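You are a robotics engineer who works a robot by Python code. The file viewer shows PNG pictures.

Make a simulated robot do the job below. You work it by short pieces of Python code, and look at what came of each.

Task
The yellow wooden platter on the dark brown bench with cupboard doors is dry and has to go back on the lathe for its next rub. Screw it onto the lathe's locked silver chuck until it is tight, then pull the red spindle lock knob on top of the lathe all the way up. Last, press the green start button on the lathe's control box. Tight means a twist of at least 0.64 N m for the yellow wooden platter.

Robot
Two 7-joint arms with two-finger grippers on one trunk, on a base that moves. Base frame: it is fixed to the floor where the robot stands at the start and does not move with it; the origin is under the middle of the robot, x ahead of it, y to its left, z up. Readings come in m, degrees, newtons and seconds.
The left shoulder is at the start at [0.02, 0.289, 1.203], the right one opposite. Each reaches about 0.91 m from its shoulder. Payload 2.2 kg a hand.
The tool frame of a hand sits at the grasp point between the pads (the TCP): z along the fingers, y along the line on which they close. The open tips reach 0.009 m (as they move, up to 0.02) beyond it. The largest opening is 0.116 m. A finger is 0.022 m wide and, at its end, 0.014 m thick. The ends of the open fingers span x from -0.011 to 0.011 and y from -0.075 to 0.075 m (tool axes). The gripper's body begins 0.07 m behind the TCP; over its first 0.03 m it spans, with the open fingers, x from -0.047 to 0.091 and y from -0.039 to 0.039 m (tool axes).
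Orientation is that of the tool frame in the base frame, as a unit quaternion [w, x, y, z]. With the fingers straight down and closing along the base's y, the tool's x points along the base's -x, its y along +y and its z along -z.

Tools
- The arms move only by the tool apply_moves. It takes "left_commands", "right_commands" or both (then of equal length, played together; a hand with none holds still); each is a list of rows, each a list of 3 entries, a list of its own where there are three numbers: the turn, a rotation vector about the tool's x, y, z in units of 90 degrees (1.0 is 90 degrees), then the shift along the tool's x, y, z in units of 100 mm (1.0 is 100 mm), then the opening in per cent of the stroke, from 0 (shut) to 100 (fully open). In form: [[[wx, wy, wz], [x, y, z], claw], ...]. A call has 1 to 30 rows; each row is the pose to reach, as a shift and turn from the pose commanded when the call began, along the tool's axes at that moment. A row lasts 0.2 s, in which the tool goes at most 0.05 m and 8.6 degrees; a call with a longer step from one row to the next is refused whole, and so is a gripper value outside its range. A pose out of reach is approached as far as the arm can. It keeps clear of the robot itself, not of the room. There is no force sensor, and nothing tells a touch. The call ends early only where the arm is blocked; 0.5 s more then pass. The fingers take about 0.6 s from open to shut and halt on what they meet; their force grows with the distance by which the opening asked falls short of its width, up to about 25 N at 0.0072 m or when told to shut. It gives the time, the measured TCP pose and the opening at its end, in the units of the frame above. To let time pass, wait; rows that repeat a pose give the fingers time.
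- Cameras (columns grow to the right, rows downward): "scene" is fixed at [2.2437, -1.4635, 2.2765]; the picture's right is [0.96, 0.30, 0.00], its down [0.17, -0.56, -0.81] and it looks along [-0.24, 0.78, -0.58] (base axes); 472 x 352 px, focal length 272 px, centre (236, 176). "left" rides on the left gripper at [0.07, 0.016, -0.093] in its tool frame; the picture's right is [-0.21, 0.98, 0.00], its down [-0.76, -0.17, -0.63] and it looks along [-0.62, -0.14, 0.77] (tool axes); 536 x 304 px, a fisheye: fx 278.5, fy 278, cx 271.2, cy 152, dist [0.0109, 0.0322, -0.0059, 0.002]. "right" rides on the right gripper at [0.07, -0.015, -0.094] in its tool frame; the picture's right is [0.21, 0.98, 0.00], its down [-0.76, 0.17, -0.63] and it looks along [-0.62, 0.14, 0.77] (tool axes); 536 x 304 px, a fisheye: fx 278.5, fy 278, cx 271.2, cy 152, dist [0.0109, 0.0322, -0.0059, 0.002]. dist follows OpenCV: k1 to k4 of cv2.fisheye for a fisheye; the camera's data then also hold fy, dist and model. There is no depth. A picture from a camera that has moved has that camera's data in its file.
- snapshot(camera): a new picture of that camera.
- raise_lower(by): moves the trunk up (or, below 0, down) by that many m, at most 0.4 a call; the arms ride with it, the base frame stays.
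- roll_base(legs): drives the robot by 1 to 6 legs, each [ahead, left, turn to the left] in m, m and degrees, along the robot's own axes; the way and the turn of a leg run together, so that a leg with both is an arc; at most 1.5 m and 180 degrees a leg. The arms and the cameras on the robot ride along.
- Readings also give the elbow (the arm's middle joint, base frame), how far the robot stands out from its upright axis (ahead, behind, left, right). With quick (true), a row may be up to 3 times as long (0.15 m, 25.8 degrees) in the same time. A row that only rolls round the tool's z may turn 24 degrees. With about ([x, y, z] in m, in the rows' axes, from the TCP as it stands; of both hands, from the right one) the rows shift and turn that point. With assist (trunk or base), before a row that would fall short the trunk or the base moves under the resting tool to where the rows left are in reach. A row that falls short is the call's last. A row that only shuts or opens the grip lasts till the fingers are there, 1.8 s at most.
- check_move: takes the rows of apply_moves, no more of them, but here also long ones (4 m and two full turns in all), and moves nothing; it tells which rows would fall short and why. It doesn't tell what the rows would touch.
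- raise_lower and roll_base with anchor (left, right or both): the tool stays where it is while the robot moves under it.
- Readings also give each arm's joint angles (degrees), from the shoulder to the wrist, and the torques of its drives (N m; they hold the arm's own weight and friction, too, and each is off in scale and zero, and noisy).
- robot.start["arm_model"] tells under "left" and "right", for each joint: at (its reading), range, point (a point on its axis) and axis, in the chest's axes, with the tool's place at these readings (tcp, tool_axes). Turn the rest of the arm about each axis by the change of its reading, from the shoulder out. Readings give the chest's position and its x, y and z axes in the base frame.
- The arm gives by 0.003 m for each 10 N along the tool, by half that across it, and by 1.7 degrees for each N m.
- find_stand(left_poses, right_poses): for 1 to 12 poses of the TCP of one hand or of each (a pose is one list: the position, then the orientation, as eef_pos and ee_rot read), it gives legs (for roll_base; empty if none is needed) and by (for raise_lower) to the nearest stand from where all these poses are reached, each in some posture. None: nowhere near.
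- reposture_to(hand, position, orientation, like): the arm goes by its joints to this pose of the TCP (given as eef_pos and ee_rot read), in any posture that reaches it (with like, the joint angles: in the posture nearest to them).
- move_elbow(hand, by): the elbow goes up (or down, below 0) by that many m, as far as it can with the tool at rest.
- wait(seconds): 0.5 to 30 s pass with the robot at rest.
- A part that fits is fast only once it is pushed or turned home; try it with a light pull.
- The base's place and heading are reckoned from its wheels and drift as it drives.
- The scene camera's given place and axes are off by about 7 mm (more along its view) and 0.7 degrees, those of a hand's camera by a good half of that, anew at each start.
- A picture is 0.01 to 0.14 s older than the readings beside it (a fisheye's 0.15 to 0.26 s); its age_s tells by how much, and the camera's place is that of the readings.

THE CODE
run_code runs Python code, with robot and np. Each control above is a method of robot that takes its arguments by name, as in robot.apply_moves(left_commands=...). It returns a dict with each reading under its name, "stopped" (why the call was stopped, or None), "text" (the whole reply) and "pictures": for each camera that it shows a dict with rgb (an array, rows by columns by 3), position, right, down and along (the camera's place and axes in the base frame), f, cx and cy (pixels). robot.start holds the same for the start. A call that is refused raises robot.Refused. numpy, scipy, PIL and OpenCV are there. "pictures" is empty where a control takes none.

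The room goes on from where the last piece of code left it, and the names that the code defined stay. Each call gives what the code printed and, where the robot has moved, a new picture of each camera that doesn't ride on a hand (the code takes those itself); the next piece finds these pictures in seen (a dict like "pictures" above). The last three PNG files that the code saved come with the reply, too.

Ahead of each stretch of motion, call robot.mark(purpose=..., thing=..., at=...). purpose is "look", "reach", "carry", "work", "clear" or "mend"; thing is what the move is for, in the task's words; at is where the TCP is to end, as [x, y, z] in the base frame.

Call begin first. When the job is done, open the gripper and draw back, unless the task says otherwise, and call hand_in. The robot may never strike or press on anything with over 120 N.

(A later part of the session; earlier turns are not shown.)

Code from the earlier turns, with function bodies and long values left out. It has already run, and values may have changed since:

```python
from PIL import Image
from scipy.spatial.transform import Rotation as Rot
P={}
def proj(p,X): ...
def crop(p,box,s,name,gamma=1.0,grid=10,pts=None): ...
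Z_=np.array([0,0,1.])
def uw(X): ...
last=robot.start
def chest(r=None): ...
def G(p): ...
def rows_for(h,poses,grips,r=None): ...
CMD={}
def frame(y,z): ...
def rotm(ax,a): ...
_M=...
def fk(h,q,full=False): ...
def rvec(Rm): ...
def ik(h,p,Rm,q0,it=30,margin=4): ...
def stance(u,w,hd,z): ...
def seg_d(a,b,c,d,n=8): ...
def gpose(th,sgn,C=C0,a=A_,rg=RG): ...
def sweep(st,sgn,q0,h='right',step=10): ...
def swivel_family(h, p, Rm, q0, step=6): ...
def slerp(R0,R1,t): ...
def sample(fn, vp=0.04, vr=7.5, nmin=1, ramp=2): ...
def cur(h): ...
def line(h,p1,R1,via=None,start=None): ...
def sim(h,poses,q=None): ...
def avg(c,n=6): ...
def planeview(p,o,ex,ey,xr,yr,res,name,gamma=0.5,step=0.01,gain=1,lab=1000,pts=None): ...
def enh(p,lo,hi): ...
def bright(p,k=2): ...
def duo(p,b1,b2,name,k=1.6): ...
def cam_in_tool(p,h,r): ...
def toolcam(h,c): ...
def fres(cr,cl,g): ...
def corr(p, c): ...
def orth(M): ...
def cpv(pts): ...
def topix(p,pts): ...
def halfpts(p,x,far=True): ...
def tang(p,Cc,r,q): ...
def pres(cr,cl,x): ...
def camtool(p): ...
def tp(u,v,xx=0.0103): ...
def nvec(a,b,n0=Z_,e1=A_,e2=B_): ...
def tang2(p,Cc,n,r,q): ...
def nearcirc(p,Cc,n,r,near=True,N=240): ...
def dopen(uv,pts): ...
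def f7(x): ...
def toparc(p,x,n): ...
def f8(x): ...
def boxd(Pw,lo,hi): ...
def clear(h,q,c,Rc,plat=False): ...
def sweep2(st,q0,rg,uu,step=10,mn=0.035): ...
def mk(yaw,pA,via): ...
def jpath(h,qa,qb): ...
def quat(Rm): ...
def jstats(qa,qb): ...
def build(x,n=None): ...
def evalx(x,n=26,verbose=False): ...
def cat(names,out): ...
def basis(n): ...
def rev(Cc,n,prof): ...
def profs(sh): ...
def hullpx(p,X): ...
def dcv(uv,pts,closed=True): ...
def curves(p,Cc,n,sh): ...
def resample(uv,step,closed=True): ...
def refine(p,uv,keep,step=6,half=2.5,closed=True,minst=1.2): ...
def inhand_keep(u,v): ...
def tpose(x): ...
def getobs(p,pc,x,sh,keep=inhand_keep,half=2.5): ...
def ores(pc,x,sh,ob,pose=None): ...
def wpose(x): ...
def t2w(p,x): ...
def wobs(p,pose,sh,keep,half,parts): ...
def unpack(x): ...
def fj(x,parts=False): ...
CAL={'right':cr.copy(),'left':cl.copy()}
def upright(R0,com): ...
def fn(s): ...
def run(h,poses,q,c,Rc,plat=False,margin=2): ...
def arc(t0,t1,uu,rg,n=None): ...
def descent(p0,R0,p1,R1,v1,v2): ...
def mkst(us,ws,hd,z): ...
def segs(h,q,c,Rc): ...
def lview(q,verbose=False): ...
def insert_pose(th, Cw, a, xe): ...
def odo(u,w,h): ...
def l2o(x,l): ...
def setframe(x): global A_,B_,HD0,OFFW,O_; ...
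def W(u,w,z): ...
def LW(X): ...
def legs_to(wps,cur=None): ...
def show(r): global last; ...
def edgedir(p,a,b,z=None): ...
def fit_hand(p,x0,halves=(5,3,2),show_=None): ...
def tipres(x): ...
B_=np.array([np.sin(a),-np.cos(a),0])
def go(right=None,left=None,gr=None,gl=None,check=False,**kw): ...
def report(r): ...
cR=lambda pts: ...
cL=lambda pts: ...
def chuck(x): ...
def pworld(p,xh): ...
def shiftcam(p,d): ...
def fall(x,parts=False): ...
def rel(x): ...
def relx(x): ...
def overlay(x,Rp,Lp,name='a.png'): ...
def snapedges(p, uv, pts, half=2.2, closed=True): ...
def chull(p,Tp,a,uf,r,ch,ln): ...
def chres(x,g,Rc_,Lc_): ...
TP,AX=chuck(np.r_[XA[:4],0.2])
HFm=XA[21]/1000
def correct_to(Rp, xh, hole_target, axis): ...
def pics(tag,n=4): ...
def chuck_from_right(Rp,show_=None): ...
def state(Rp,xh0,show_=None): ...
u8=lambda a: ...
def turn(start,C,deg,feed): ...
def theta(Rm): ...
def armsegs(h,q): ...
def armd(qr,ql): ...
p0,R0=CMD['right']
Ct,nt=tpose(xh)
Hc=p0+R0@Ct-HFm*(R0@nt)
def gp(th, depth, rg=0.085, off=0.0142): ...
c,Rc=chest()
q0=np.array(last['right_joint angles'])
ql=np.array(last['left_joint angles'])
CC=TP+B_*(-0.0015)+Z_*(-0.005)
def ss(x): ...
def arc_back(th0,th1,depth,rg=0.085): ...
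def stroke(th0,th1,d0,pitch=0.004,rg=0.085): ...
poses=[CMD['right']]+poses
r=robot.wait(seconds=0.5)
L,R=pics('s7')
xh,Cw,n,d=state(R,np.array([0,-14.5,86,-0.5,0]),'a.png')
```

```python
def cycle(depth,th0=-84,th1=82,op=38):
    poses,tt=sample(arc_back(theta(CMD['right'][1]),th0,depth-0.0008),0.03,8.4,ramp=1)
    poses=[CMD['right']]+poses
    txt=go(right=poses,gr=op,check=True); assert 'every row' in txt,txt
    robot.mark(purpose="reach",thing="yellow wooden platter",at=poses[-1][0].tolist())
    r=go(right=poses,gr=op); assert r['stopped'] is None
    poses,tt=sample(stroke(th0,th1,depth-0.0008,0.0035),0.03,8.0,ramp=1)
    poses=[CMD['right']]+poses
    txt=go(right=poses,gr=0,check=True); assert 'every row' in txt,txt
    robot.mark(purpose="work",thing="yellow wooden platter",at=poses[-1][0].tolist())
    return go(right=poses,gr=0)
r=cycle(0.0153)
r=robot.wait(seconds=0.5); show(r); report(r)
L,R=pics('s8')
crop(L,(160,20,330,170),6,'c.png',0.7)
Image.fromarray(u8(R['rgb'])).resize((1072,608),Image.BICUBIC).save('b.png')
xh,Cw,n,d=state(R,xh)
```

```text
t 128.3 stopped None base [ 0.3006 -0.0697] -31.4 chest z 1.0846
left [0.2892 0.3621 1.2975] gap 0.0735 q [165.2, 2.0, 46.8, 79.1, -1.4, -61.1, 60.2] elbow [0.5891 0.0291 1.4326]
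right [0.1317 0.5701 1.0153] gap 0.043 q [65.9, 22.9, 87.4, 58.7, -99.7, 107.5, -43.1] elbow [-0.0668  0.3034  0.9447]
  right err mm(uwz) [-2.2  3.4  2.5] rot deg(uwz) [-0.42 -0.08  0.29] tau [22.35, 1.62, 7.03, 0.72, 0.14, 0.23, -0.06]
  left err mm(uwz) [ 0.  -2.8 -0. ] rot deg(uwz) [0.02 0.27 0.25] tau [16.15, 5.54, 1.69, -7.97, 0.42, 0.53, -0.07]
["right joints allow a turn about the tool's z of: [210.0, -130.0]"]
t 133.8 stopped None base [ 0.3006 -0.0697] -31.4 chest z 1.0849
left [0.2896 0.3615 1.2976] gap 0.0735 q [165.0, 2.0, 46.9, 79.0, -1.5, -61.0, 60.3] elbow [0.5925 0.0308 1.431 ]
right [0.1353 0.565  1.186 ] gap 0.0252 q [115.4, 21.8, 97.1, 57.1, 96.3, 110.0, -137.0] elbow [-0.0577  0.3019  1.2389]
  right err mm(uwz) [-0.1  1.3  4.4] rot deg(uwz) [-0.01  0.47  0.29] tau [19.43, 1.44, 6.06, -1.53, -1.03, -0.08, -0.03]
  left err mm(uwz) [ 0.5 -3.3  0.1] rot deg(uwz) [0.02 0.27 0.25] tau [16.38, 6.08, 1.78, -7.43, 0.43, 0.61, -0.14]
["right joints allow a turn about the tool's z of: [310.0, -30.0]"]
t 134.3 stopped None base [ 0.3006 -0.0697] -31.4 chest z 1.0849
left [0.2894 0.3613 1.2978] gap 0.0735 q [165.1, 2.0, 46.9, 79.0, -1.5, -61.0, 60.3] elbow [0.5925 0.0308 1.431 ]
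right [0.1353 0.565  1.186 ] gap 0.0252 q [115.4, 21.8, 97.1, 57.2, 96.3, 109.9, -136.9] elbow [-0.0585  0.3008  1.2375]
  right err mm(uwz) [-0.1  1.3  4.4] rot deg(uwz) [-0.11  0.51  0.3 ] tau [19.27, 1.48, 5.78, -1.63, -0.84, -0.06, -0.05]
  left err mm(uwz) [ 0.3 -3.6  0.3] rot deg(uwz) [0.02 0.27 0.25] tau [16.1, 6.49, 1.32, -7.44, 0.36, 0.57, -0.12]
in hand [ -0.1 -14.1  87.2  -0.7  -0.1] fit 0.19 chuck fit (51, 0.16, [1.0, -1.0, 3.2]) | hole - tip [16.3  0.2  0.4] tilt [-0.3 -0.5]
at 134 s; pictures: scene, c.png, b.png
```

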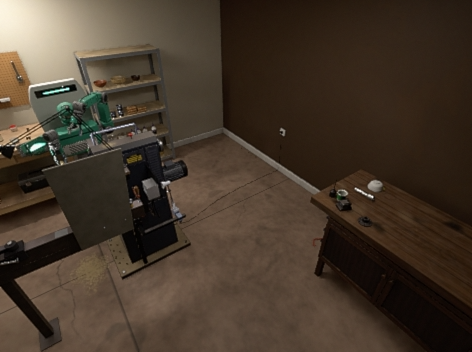

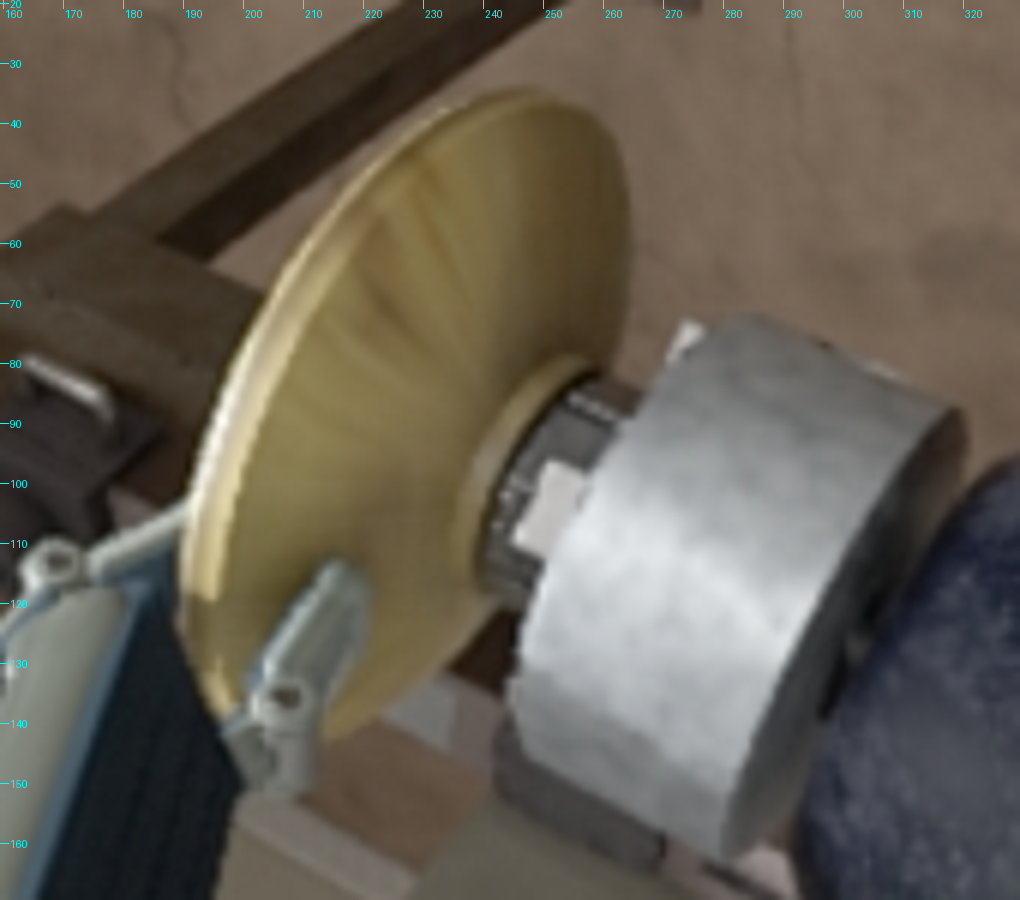

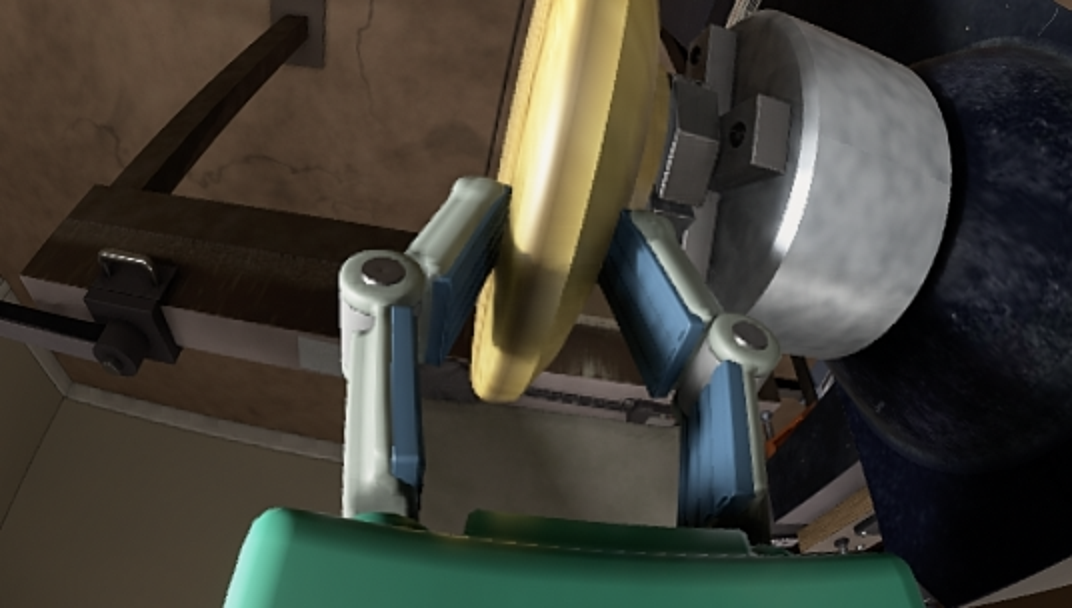

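```python
import cv2
from scipy.ndimage import map_coordinates, gaussian_filter1d, gaussian_filter
def unwrap(Lp,depth,ths=np.arange(-90,110,0.5),rs=np.linspace(0.042,0.084,22)):
    q=corr(Lp,CAL['left']); b=np.cross(AX,Z_); b/=np.linalg.norm(b); up=np.cross(b,AX)
    T,Rr=np.meshgrid(np.radians(ths),rs); h=np.interp(Rr,[0.034,0.045,0.06,0.075,0.094],[0.038,0.035,0.030,0.024,0.014])
    X=TP+AX*(depth-HFm+h)[...,None]+Rr[...,None]*(-b*np.cos(T)[...,None]+up*np.sin(T)[...,None])
    uv=proj(q,X.reshape(-1,3)); uv=np.array(uv[0] if isinstance(uv,tuple) else uv)
    im=np.stack([map_coordinates(Lp['rgb'][...,k].astype(float),[uv[:,1],uv[:,0]],order=3).reshape(T.shape) for k in range(3)],-1)
    return im,uv
ims=[]
for tag,dp in(('s1',0.0117),('s2',0.0127),('s3',0.0137),('s6',0.0138),('s7',0.0153),('s8',0.0165)):
    im,uv=unwrap(P['left'+tag],dp); g=np.log(im.sum(-1)+5); g=g-gaussian_filter1d(g,16,axis=1); ims.append(np.clip(128+g*1200,0,255)); ims.append(np.zeros((2,g.shape[1])))
Image.fromarray(u8(np.concatenate(ims))).resize((1200,144*5),Image.BICUBIC).save('a.png')
crop(L,(160,20,330,170),6,'c.png',0.7,pts=uv.reshape(22,-1,2)[[0,-1],::20].reshape(-1,2))
```

```text
at 134 s; pictures: a.png, c.png
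```

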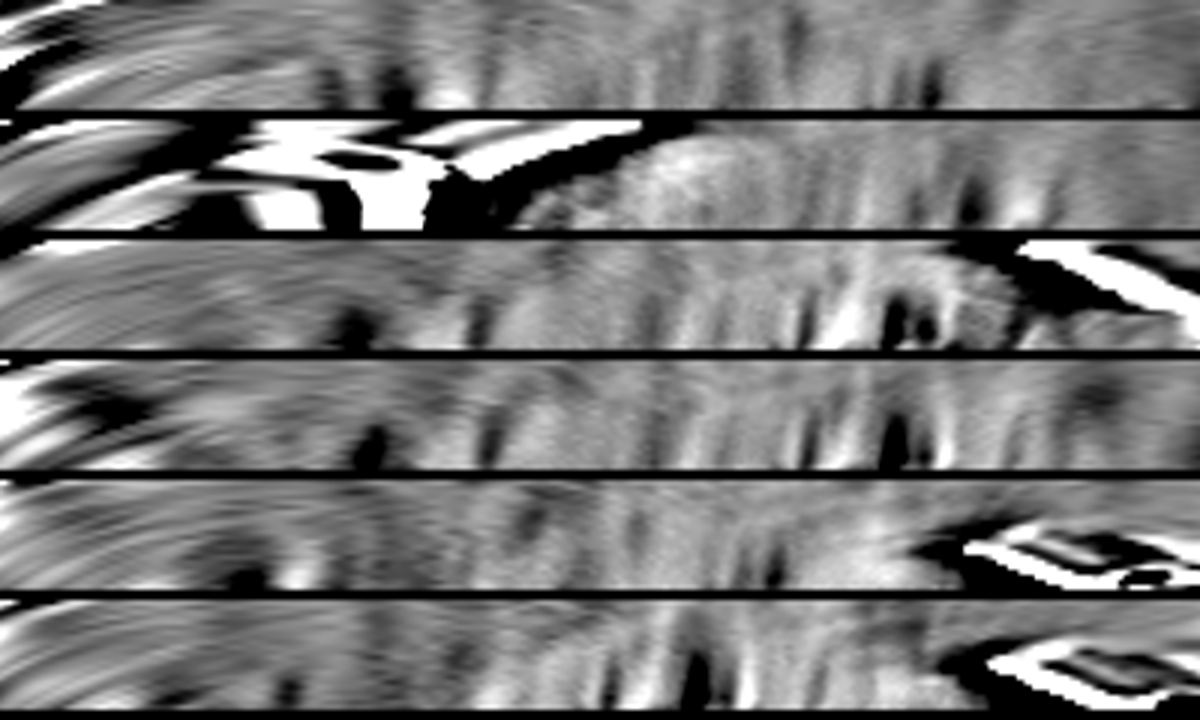

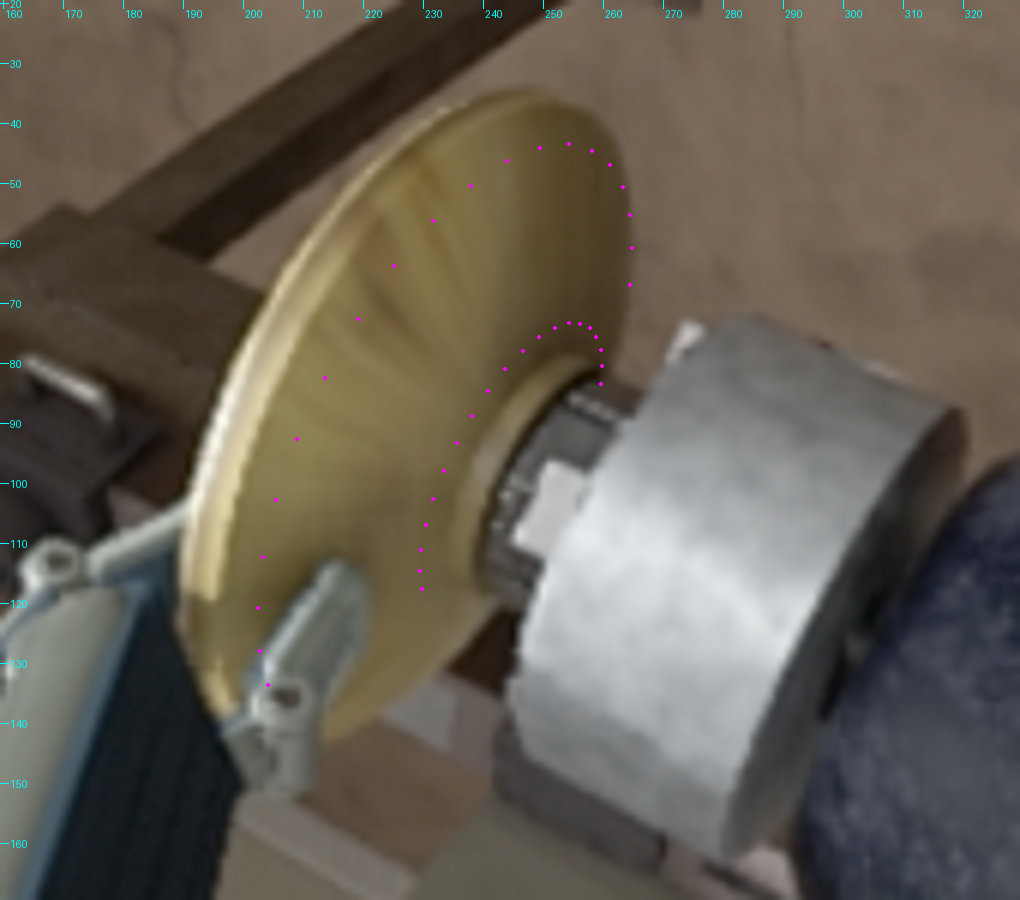

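```python
r=cycle(0.0167)
r=robot.wait(seconds=0.5); show(r); report(r)
L,R=pics('s9')
crop(L,(160,20,330,170),6,'c.png',0.7)
crop(R,(290,0,420,140),7,'b.png',0.7)
xh,Cw,n,d=state(R,xh)
def strips(lst,name='a.png'):
    ims=[]
    for tag,dp in lst:
        im,uv=unwrap(P['left'+tag],dp); g=np.log(im.sum(-1)+5); g=g-gaussian_filter1d(g,16,axis=1); ims.append(np.clip(128+g*1200,0,255)); ims.append(np.zeros((2,g.shape[1])))
    Image.fromarray(u8(np.concatenate(ims))).resize((1200,24*5*len(lst)),Image.BICUBIC).save(name)
strips([('s1',0.0117),('s6',0.0138),('s7',0.0153),('s8',0.0165),('s9',0.018)])
```

```text
t 139.6 stopped None base [ 0.3006 -0.0697] -31.4 chest z 1.0858
left [0.289  0.362  1.2976] gap 0.0735 q [165.2, 2.1, 46.9, 79.2, -1.5, -60.9, 60.3] elbow [0.5887 0.0332 1.4346]
right [0.1355 0.5684 1.0145] gap 0.0425 q [66.2, 22.4, 86.4, 58.4, -99.0, 107.9, -43.5] elbow [-0.0622  0.3058  0.945 ]
  right err mm(uwz) [0.2 1.7 1.7] rot deg(uwz) [-0.28 -0.37  0.31] tau [21.88, 1.77, 7.36, 1.24, 0.02, 0.12, -0.03]
  left err mm(uwz) [-0.1 -2.8  0.1] rot deg(uwz) [0.02 0.27 0.25] tau [16.12, 5.71, 1.5, -7.74, 0.38, 0.61, -0.19]
["right joints allow a turn about the tool's z of: [210.0, -130.0]"]
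t 144.9 stopped None base [ 0.3006 -0.0697] -31.4 chest z 1.0832
left [0.2901 0.3613 1.2971] gap 0.0735 q [165.0, 2.0, 46.9, 78.9, -1.6, -61.1, 60.3] elbow [0.5906 0.0341 1.4311]
right [0.1371 0.564  1.1858] gap 0.0247 q [115.9, 21.8, 96.1, 57.1, 97.3, 109.8, -136.8] elbow [-0.058   0.2981  1.2432]
  right err mm(uwz) [0.3 0.3 4.2] rot deg(uwz) [0.25 0.5  0.3 ] tau [18.83, 1.14, 4.82, -1.36, -1.0, -0.43, -0.05]
  left err mm(uwz) [ 0.9 -3.6 -0.4] rot deg(uwz) [0.02 0.27 0.25] tau [17.02, 6.33, 1.42, -7.42, 0.4, 0.7, -0.21]
["right joints allow a turn about the tool's z of: [310.0, -30.0]"]
t 145.4 stopped None base [ 0.3006 -0.0697] -31.4 chest z 1.0832
left [0.29   0.3612 1.2986] gap 0.0735 q [165.0, 2.0, 46.9, 79.0, -1.5, -61.1, 60.3] elbow [0.5906 0.0341 1.4311]
right [0.1371 0.5639 1.1859] gap 0.0247 q [116.0, 21.9, 96.0, 57.6, 97.2, 109.5, -136.6] elbow [-0.0606  0.2986  1.2395]
  right err mm(uwz) [0.3 0.1 4.3] rot deg(uwz) [-0.26  0.45  0.18] tau [18.53, 0.92, 5.73, -1.93, -0.94, -0.17, -0.11]
  left err mm(uwz) [ 0.9 -3.7  1.1] rot deg(uwz) [0.02 0.27 0.25] tau [16.19, 6.34, 1.55, -7.63, 0.36, 0.6, -0.07]
in hand [  2.1 -14.1  84.7  -0.3  -0.3] fit 0.18 chuck fit (50, 0.19, [0.3, -1.3, 4.0]) | hole - tip [17.2 -4.1  3.4] tilt [-0.5 -0.2]
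at 145 s; pictures: scene, c.png, b.png, a.png
```

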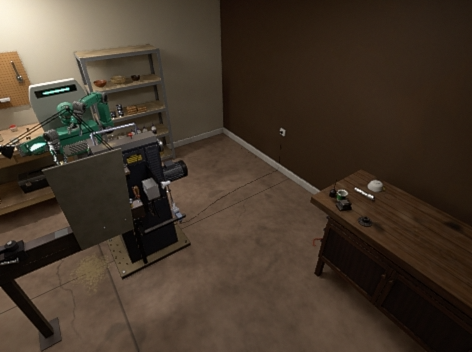

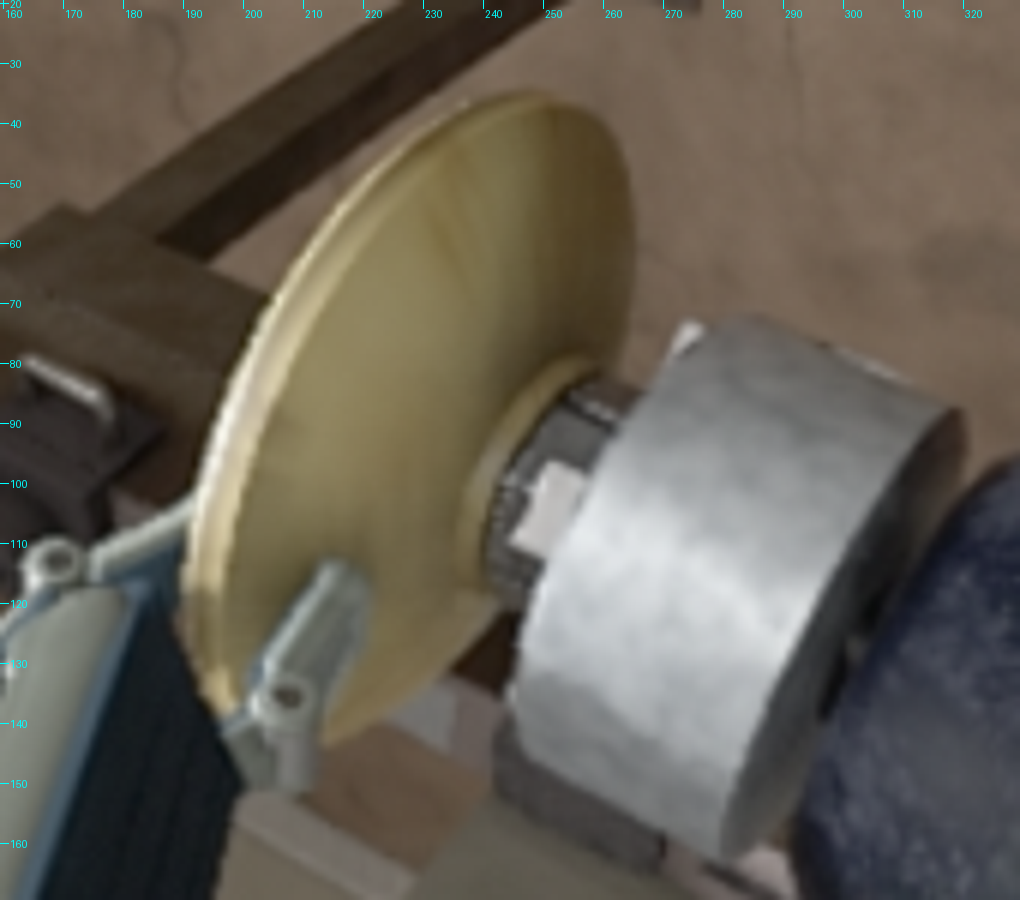

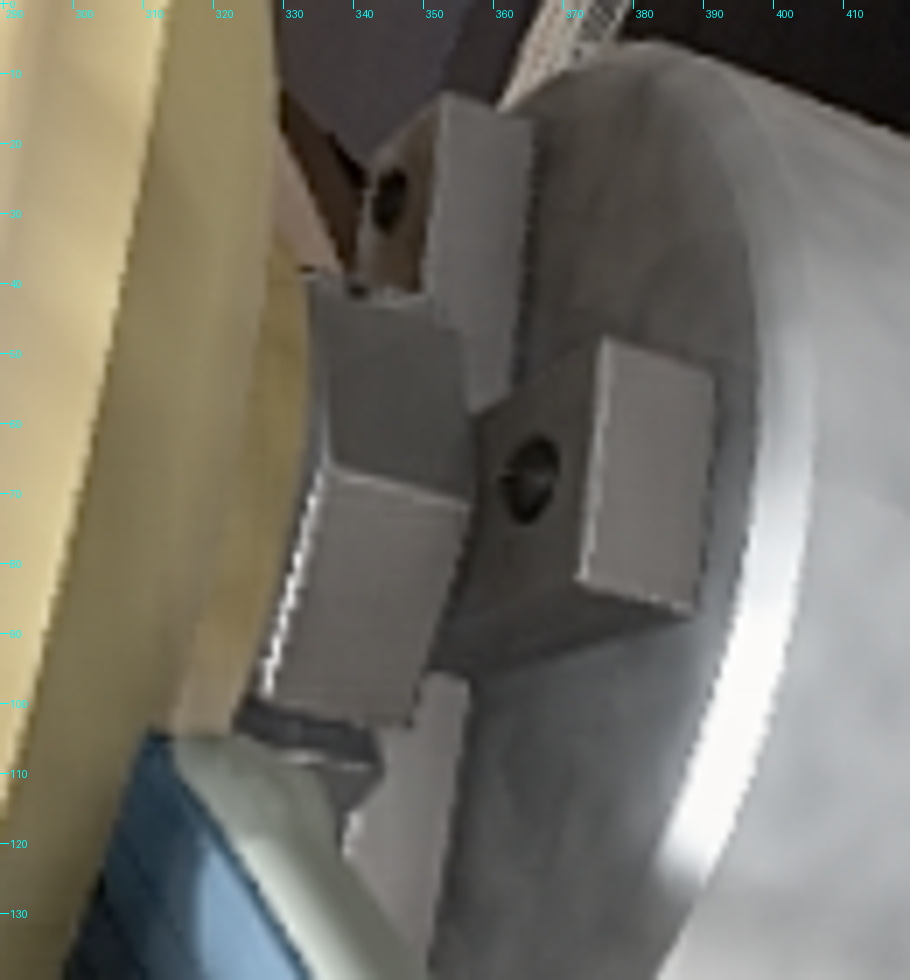

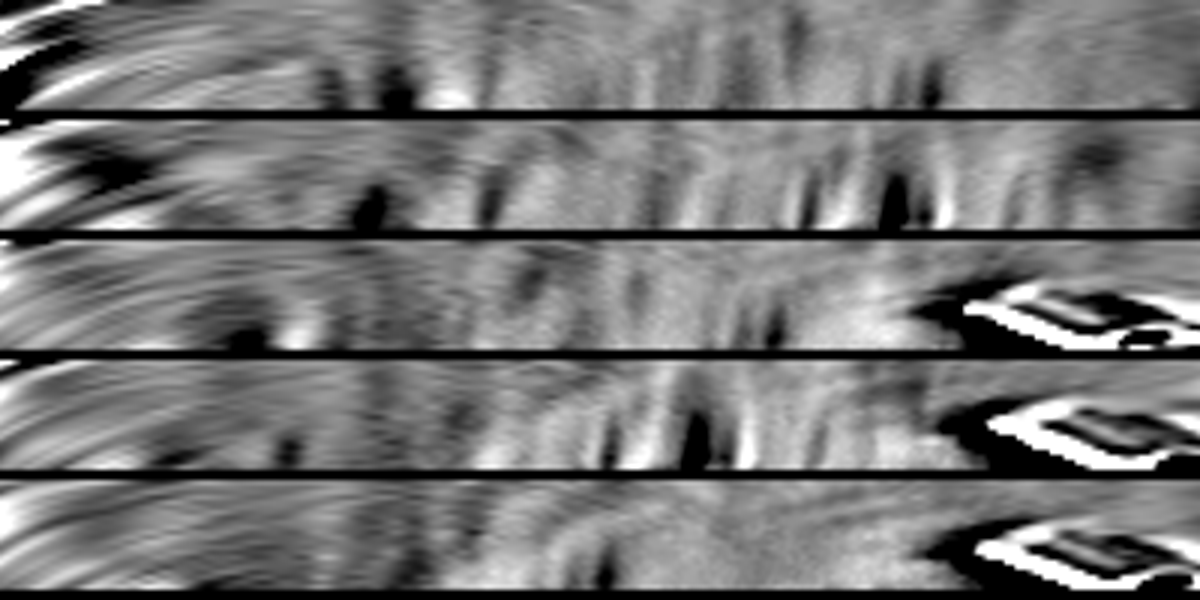

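```python
r=cycle(0.0183,th1=5)
r=robot.wait(seconds=0.5); show(r); report(r)
LOG=[(5,r)]
L,R=pics('s10')
crop(L,(160,20,330,170),6,'c.png',0.7)
crop(R,(290,0,420,140),7,'b.png',0.7)
xh,Cw,n,d=state(R,np.array([0,-14.1,86.5,-0.5,0]))
strips([('s6',0.0138),('s7',0.0153),('s8',0.0165),('s9',0.018),('s10',0.019)])
```

```text
t 150.7 stopped None base [ 0.3006 -0.0697] -31.4 chest z 1.0844
left [0.29   0.3617 1.2984] gap 0.0735 q [165.3, 2.1, 46.8, 79.4, -1.3, -60.8, 60.1] elbow [0.5925 0.0309 1.4323]
right [0.1359 0.567  1.0157] gap 0.0428 q [66.6, 22.5, 85.7, 58.7, -98.6, 108.6, -43.8] elbow [-0.0584  0.3052  0.9472]
  right err mm(uwz) [-1.   0.3  2.8] rot deg(uwz) [-0.63  0.    0.29] tau [22.04, 1.52, 7.9, 1.12, 0.01, 0.1, -0.06]
  left err mm(uwz) [ 0.9 -3.2  0.9] rot deg(uwz) [0.02 0.27 0.25] tau [16.02, 5.63, 1.74, -7.97, 0.44, 0.5, -0.15]
["right joints allow a turn about the tool's z of: [210.0, -130.0]"]
t 154.2 stopped None base [ 0.3006 -0.0697] -31.4 chest z 1.0833
left [0.29   0.3614 1.2985] gap 0.0735 q [165.1, 1.9, 46.8, 78.6, -1.3, -61.4, 60.1] elbow [0.5927 0.0301 1.4297]
right [0.1374 0.4909 1.1079] gap 0.0256 q [79.7, 44.9, 109.7, 134.6, 7.3, 95.1, -103.6] elbow [-0.1907  0.2763  1.0455]
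  right err mm(uwz) [-0.3  0.1  3.1] rot deg(uwz) [ 0.18 -0.16  0.86] tau [17.29, 1.69, 10.24, -1.22, -2.15, 0.22, 0.01]
  left err mm(uwz) [ 0.9 -3.5  1. ] rot deg(uwz) [0.02 0.27 0.25] tau [16.06, 5.99, 1.6, -7.35, 0.41, 0.7, -0.18]
["right joints allow a turn about the tool's z of: [310.0, -170.0]"]
t 154.7 stopped None base [ 0.3006 -0.0697] -31.4 chest z 1.0832
left [0.2898 0.3614 1.2984] gap 0.0735 q [165.1, 1.9, 46.8, 78.6, -1.3, -61.4, 60.1] elbow [0.5927 0.0301 1.4297]
right [0.1373 0.491  1.1079] gap 0.0256 q [79.8, 44.9, 109.7, 134.6, 7.2, 95.1, -103.6] elbow [-0.1907  0.2763  1.0455]
  right err mm(uwz) [-0.4  0.1  3.1] rot deg(uwz) [-0.   -0.18  0.78] tau [17.31, 2.32, 10.79, -0.81, -2.24, 0.2, 0.01]
  left err mm(uwz) [ 0.6 -3.5  0.9] rot deg(uwz) [-0.    0.29  0.14] tau [16.6, 6.38, 1.37, -7.46, 0.37, 0.68, -0.19]
in hand [  0.2 -14.4  85.2  -0.6  -0.3] fit 0.3 chuck fit (51, 0.19, [1.0, -1.3, 1.5]) | hole - tip [18.3 -1.5 -0.8] tilt [-0.1 -0.5]
at 155 s; pictures: scene, c.png, b.png, a.png
```

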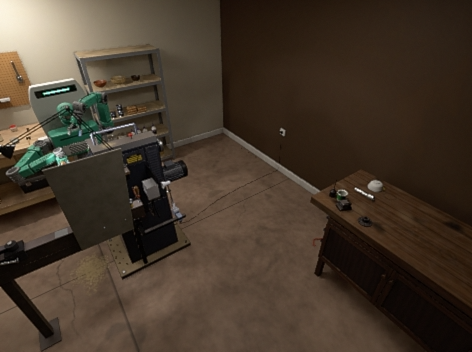

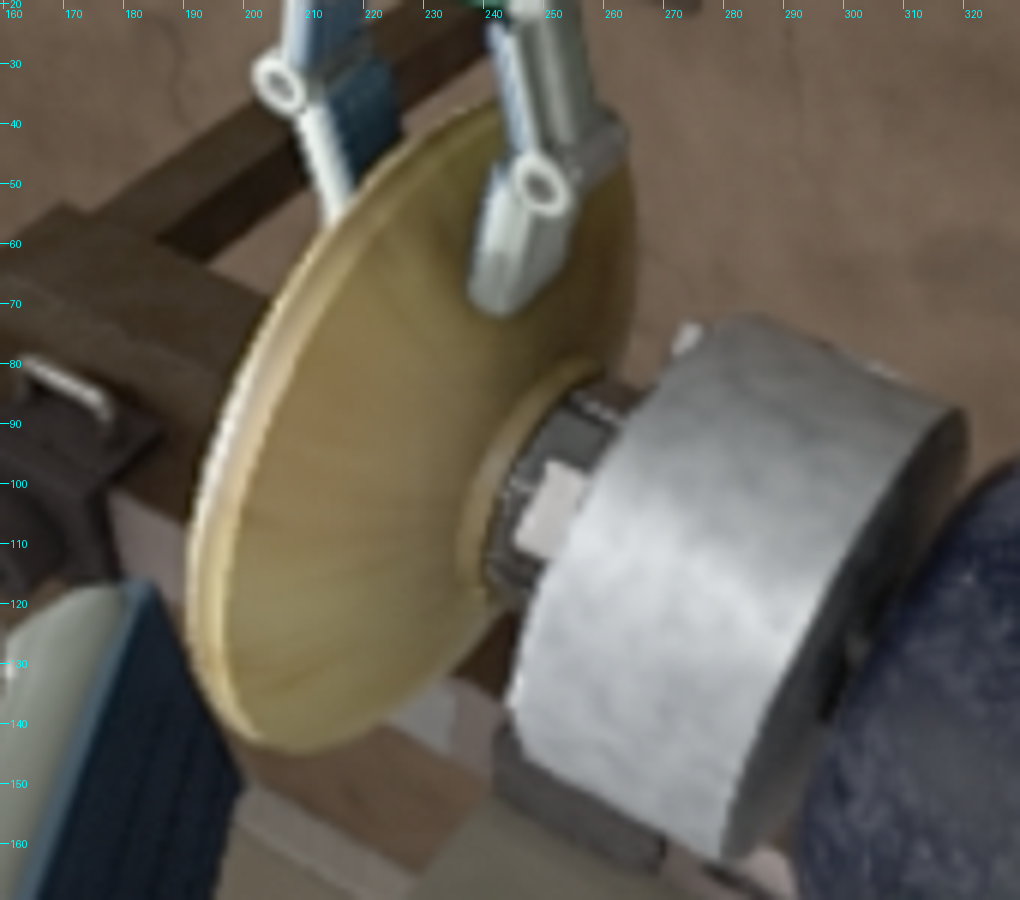

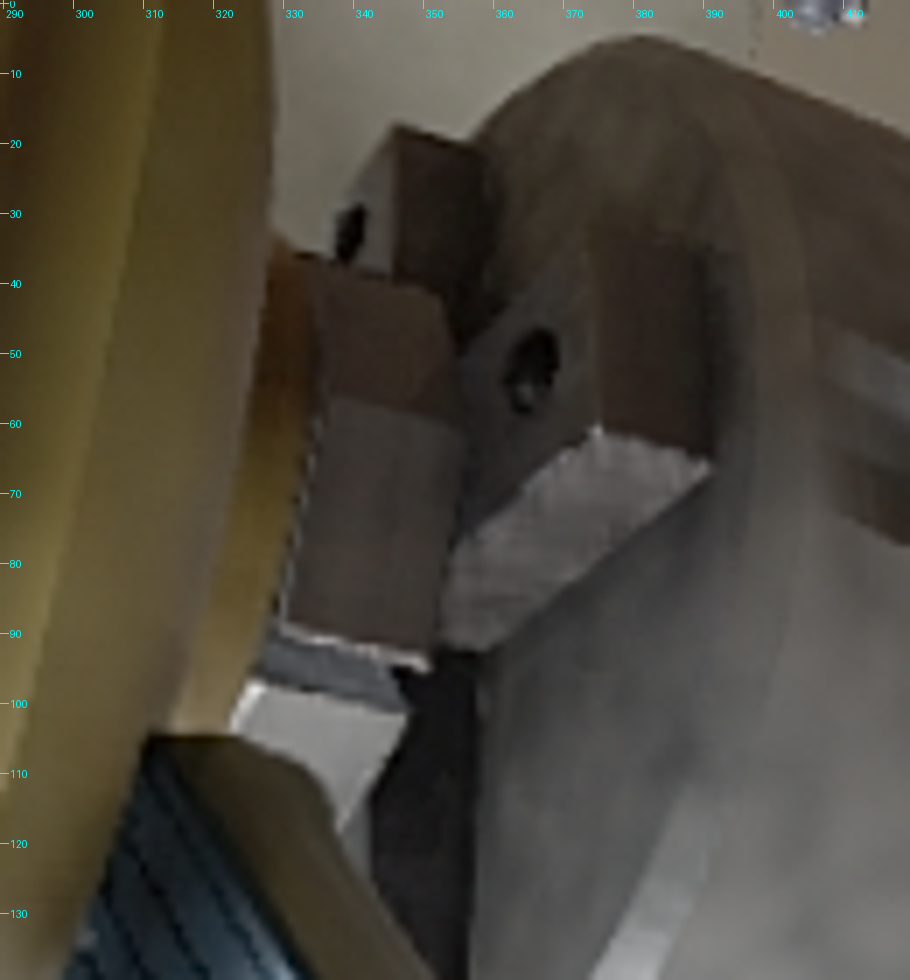

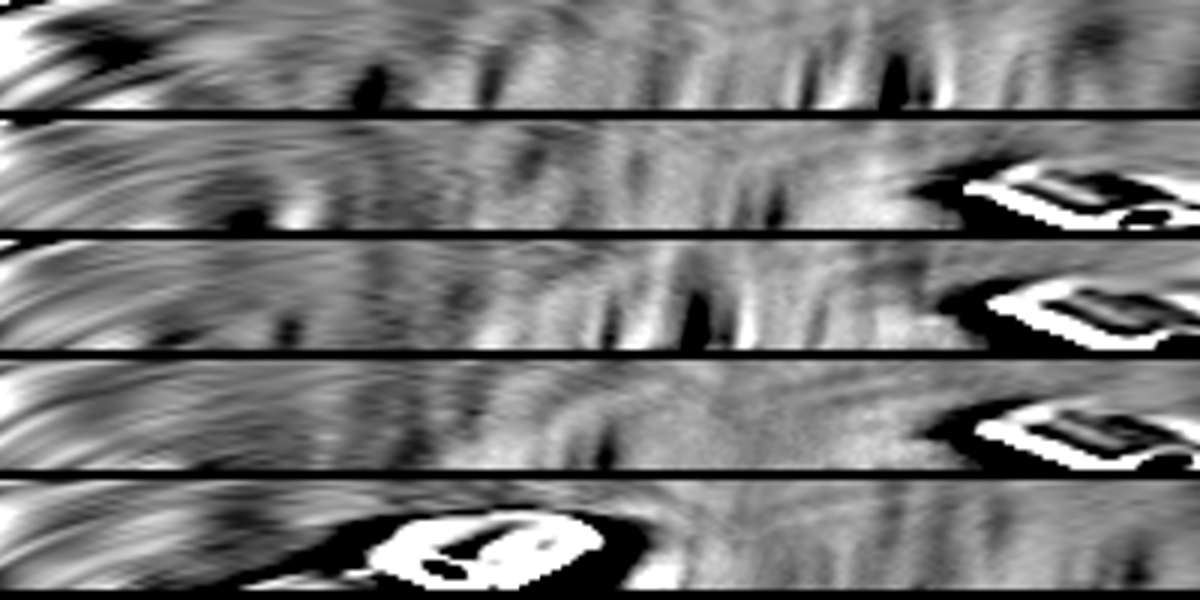

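```python
def more(th1,depth,v=7.0):
    th0=theta(CMD['right'][1]); poses,tt=sample(stroke(th0,th1,depth,0.0033),0.03,v,ramp=1)
    robot.mark(purpose="work",thing="yellow wooden platter",at=poses[-1][0].tolist())
    go(right=poses,gr=0); r=robot.wait(seconds=0.5); show(r); report(r); LOG.append((th1,r)); return r
def jac(r,h='right'):
    c=np.array(r['chest position']); c_,Rc=chest(); t,Rt,pts,axs=fk(h,np.array(r[h+'_joint angles']),True)
    return Rc@t+c,Rc@Rt,pts@Rc.T+c,axs@Rc.T
def unitcols(r):
    t,Rt,pts,axs=jac(r); tip=t+0.0187*Rt[:,2]; tang=np.cross(AX,-Rt[:,2])
    col=lambda F,p:np.einsum('ij,ij->i',axs,np.cross(p-pts,F))
    return {'tang':col(tang,tip),'axial':col(AX,tip),'radial':col(-Rt[:,2],tip),'grav':col(Z_*9.81,t-0.11*Rt[:,2])}
r=more(45,0.0183)
for th,rr in LOG:
    print(th,rr['right_joint torques']); 
    for k,v in unitcols(rr).items(): print('   ',k,v.round(2))
L,R=pics('s11')
crop(R,(290,0,420,140),7,'b.png',0.7)
xh,Cw,n,d=state(R,xh)
strips([('s1',0.0117),('s2',0.0127),('s6',0.0138),('s9',0.018),('s10',0.019),('s11',0.0193)])
```

```text
t 156.6 stopped None base [ 0.3006 -0.0697] -31.4 chest z 1.0855
left [0.2902 0.3612 1.2985] gap 0.0735 q [165.0, 2.0, 46.8, 79.0, -1.4, -61.0, 60.1] elbow [0.5899 0.0324 1.432 ]
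right [0.138  0.515  1.1598] gap 0.0256 q [101.4, 38.4, 112.9, 108.1, 63.8, 101.3, -113.6] elbow [-0.1562  0.2931  1.1592]
  right err mm(uwz) [ 0.  -0.4  2.3] rot deg(uwz) [0.16 0.35 0.66] tau [17.44, 1.3, 8.52, -3.52, -1.63, 0.29, 0.02]
  left err mm(uwz) [ 1.1 -3.7  1. ] rot deg(uwz) [-0.    0.29  0.14] tau [16.97, 5.39, 1.63, -7.8, 0.39, 0.72, -0.11]
["right joints allow a turn about the tool's z of: [290.0, -60.0]"]
t 157.1 stopped None base [ 0.3006 -0.0697] -31.4 chest z 1.0856
left [0.2904 0.3611 1.2979] gap 0.0735 q [165.1, 2.0, 46.8, 79.0, -1.4, -61.0, 60.2] elbow [0.5899 0.0324 1.432 ]
right [0.138  0.5152 1.1599] gap 0.0256 q [101.4, 38.4, 112.9, 108.0, 63.9, 101.2, -113.7] elbow [-0.1562  0.2931  1.1592]
  right err mm(uwz) [-0.  -0.3  2.4] rot deg(uwz) [0.17 0.39 0.56] tau [17.69, 1.41, 9.0, -2.96, -1.73, 0.17, 0.0]
  left err mm(uwz) [ 1.3 -3.8  0.4] rot deg(uwz) [-0.    0.29  0.14] tau [16.28, 5.46, 1.37, -7.8, 0.34, 0.61, -0.14]
5 [17.31, 2.32, 10.79, -0.81, -2.24, 0.2, 0.01]
    tang [ 0.53 -0.    0.43  0.01 -0.22 -0.05  0.  ]
    axial [-0.   -0.52 -0.08  0.22  0.05 -0.22  0.  ]
    radial [ 0.07 -0.12  0.04  0.33  0.   -0.    0.  ]
    grav [ 4.02 -0.14  3.39  0.1  -0.92 -0.22  0.  ]
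45 [17.69, 1.41, 9.0, -2.96, -1.73, 0.17, 0.0]
    tang [ 0.35  0.1   0.24 -0.2  -0.2  -0.09  0.  ]
    axial [-0.01 -0.55  0.03  0.2   0.09 -0.21  0.  ]
    radial [ 0.44 -0.07  0.32  0.15  0.   -0.    0.  ]
    grav [ 4.57  0.14  3.4  -0.63 -0.61 -0.28  0.  ]
in hand [ -2.6 -14.2  87.4  -0.7  -0.2] fit 0.32 chuck fit (53, 0.21, [0.5, -1.8, 3.3]) | hole - tip [18.7  0.9  0.6] tilt [-0.2 -0.4]
at 157 s; pictures: scene, b.png, a.png
```

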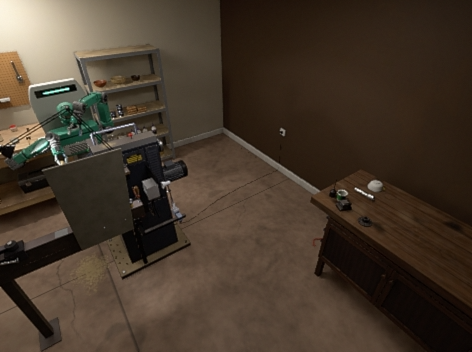

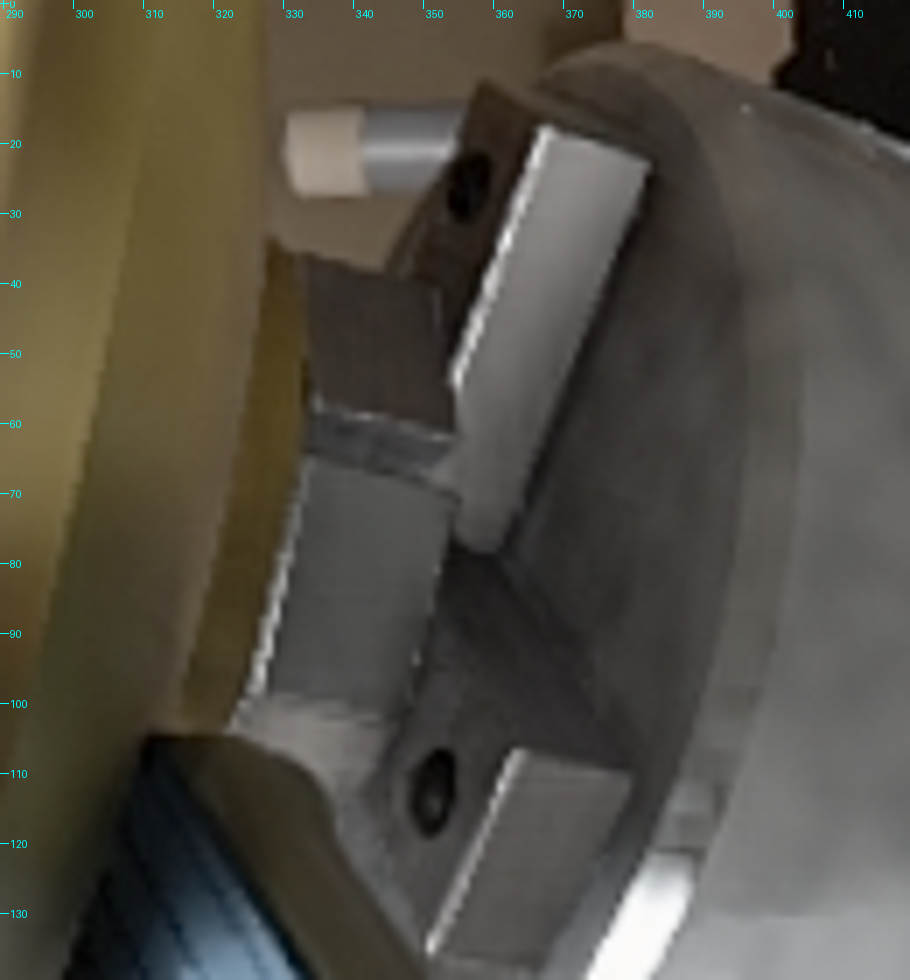

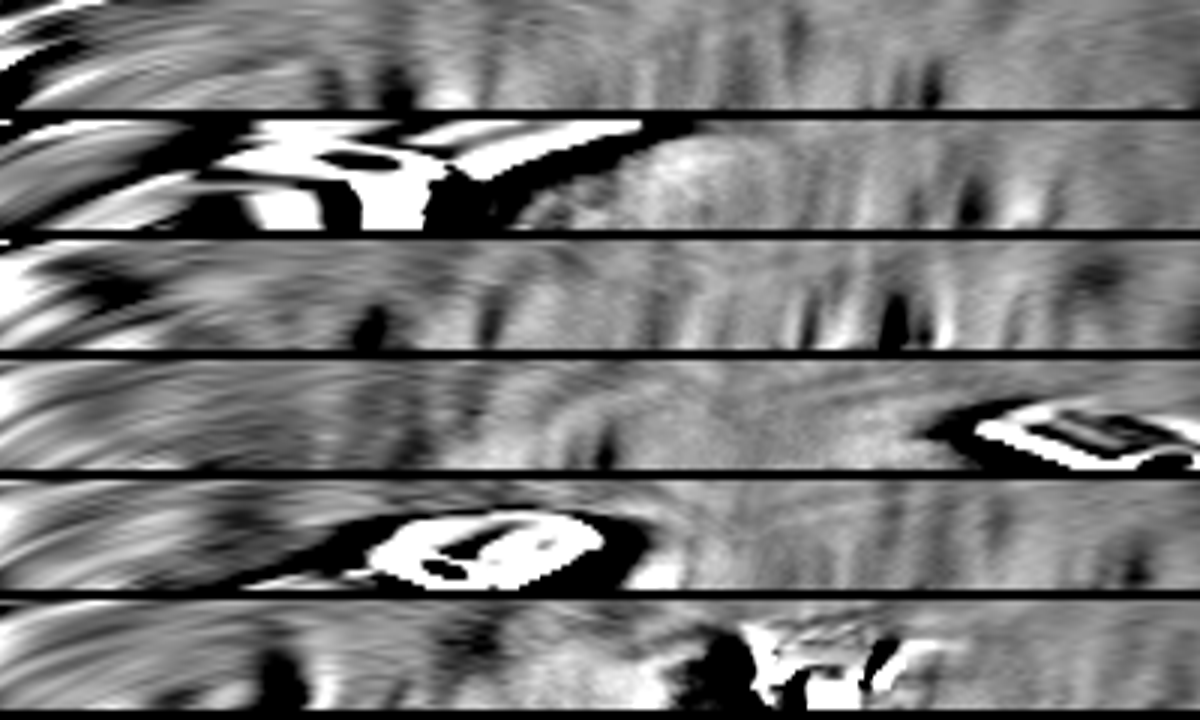

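```python
r=more(82,0.0187)
def twist(r):
    u=unitcols(r); return (r['right_joint torques'][4]-1.65*u['grav'][4]+0.73)/u['tang'][4]
print([ (th,round(twist(rr),1)) for th,rr in LOG], unitcols(r))
L,R=pics('s12')
crop(R,(290,0,420,140),7,'b.png',0.7)
xh,Cw,n,d=state(R,xh)
strips([('s6',0.0138),('s8',0.0165),('s11',0.0193),('s12',0.0196)])
```

```text
t 158.9 stopped None base [ 0.3006 -0.0697] -31.4 chest z 1.0838
left [0.2902 0.3608 1.298 ] gap 0.0735 q [165.1, 1.9, 46.8, 78.8, -1.4, -61.2, 60.2] elbow [0.5889 0.0318 1.4336]
right [0.1386 0.5637 1.1846] gap 0.0252 q [118.6, 21.9, 90.3, 57.7, 101.7, 106.6, -136.8] elbow [-0.0607  0.2944  1.2537]
  right err mm(uwz) [ 0.2 -0.   3. ] rot deg(uwz) [-0.48  0.51  0.4 ] tau [18.56, -0.17, 5.45, -2.17, -0.74, -0.18, -0.11]
  left err mm(uwz) [ 1.  -4.1  0.5] rot deg(uwz) [-0.    0.29  0.14] tau [16.49, 6.23, 1.38, -7.78, 0.4, 0.66, -0.16]
["right joints allow a turn about the tool's z of: [310.0, -30.0]"]
t 159.4 stopped None base [ 0.3006 -0.0697] -31.4 chest z 1.0839
left [0.29   0.3609 1.2981] gap 0.0735 q [165.1, 1.9, 46.9, 78.9, -1.4, -61.2, 60.2] elbow [0.5889 0.0318 1.4336]
right [0.1386 0.5639 1.1846] gap 0.0252 q [118.6, 21.9, 90.3, 57.6, 101.7, 106.7, -136.9] elbow [-0.0602  0.2934  1.2525]
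  right err mm(uwz) [0.2 0.2 3. ] rot deg(uwz) [-0.32  0.57  0.45] tau [19.12, -0.04, 6.25, -1.99, -0.64, -0.33, -0.09]
  left err mm(uwz) [ 0.8 -4.   0.6] rot deg(uwz) [0.09 0.23 0.1 ] tau [16.3, 6.57, 1.43, -7.56, 0.4, 0.63, -0.18]
[(5, np.float64(-0.1)), (45, np.float64(0.0)), (82, np.float64(-1.5))] {'tang': array([ 4.37776833e-03,  1.16223456e-01, -3.83702884e-02, -1.79437907e-01,
       -1.48656978e-01, -1.64710890e-01,  3.87964946e-05]), 'axial': array([-7.34790197e-03, -5.53608644e-01,  1.89112293e-01,  1.96004167e-01,
        1.57751198e-01, -1.55179520e-01,  3.78241588e-05]), 'radial': array([ 6.00603634e-01,  1.86443745e-02,  2.79664929e-01, -5.63293285e-02,
        8.58677251e-05,  1.14594517e-05,  3.61058899e-11]), 'grav': array([ 5.64794391e+00,  2.91350445e-01,  2.61388280e+00, -7.87520493e-01,
       -8.41801295e-02, -1.09399692e-01,  6.01341155e-05])}
in hand [  0.4 -14.4  85.6  -0.6  -0.2] fit 0.19 chuck fit (52, 0.19, [0.3, -1.4, 4.6]) | hole - tip [18.6 -1.9  2.1] tilt [-0.3 -0.4]
at 159 s; pictures: scene, b.png, a.png
```

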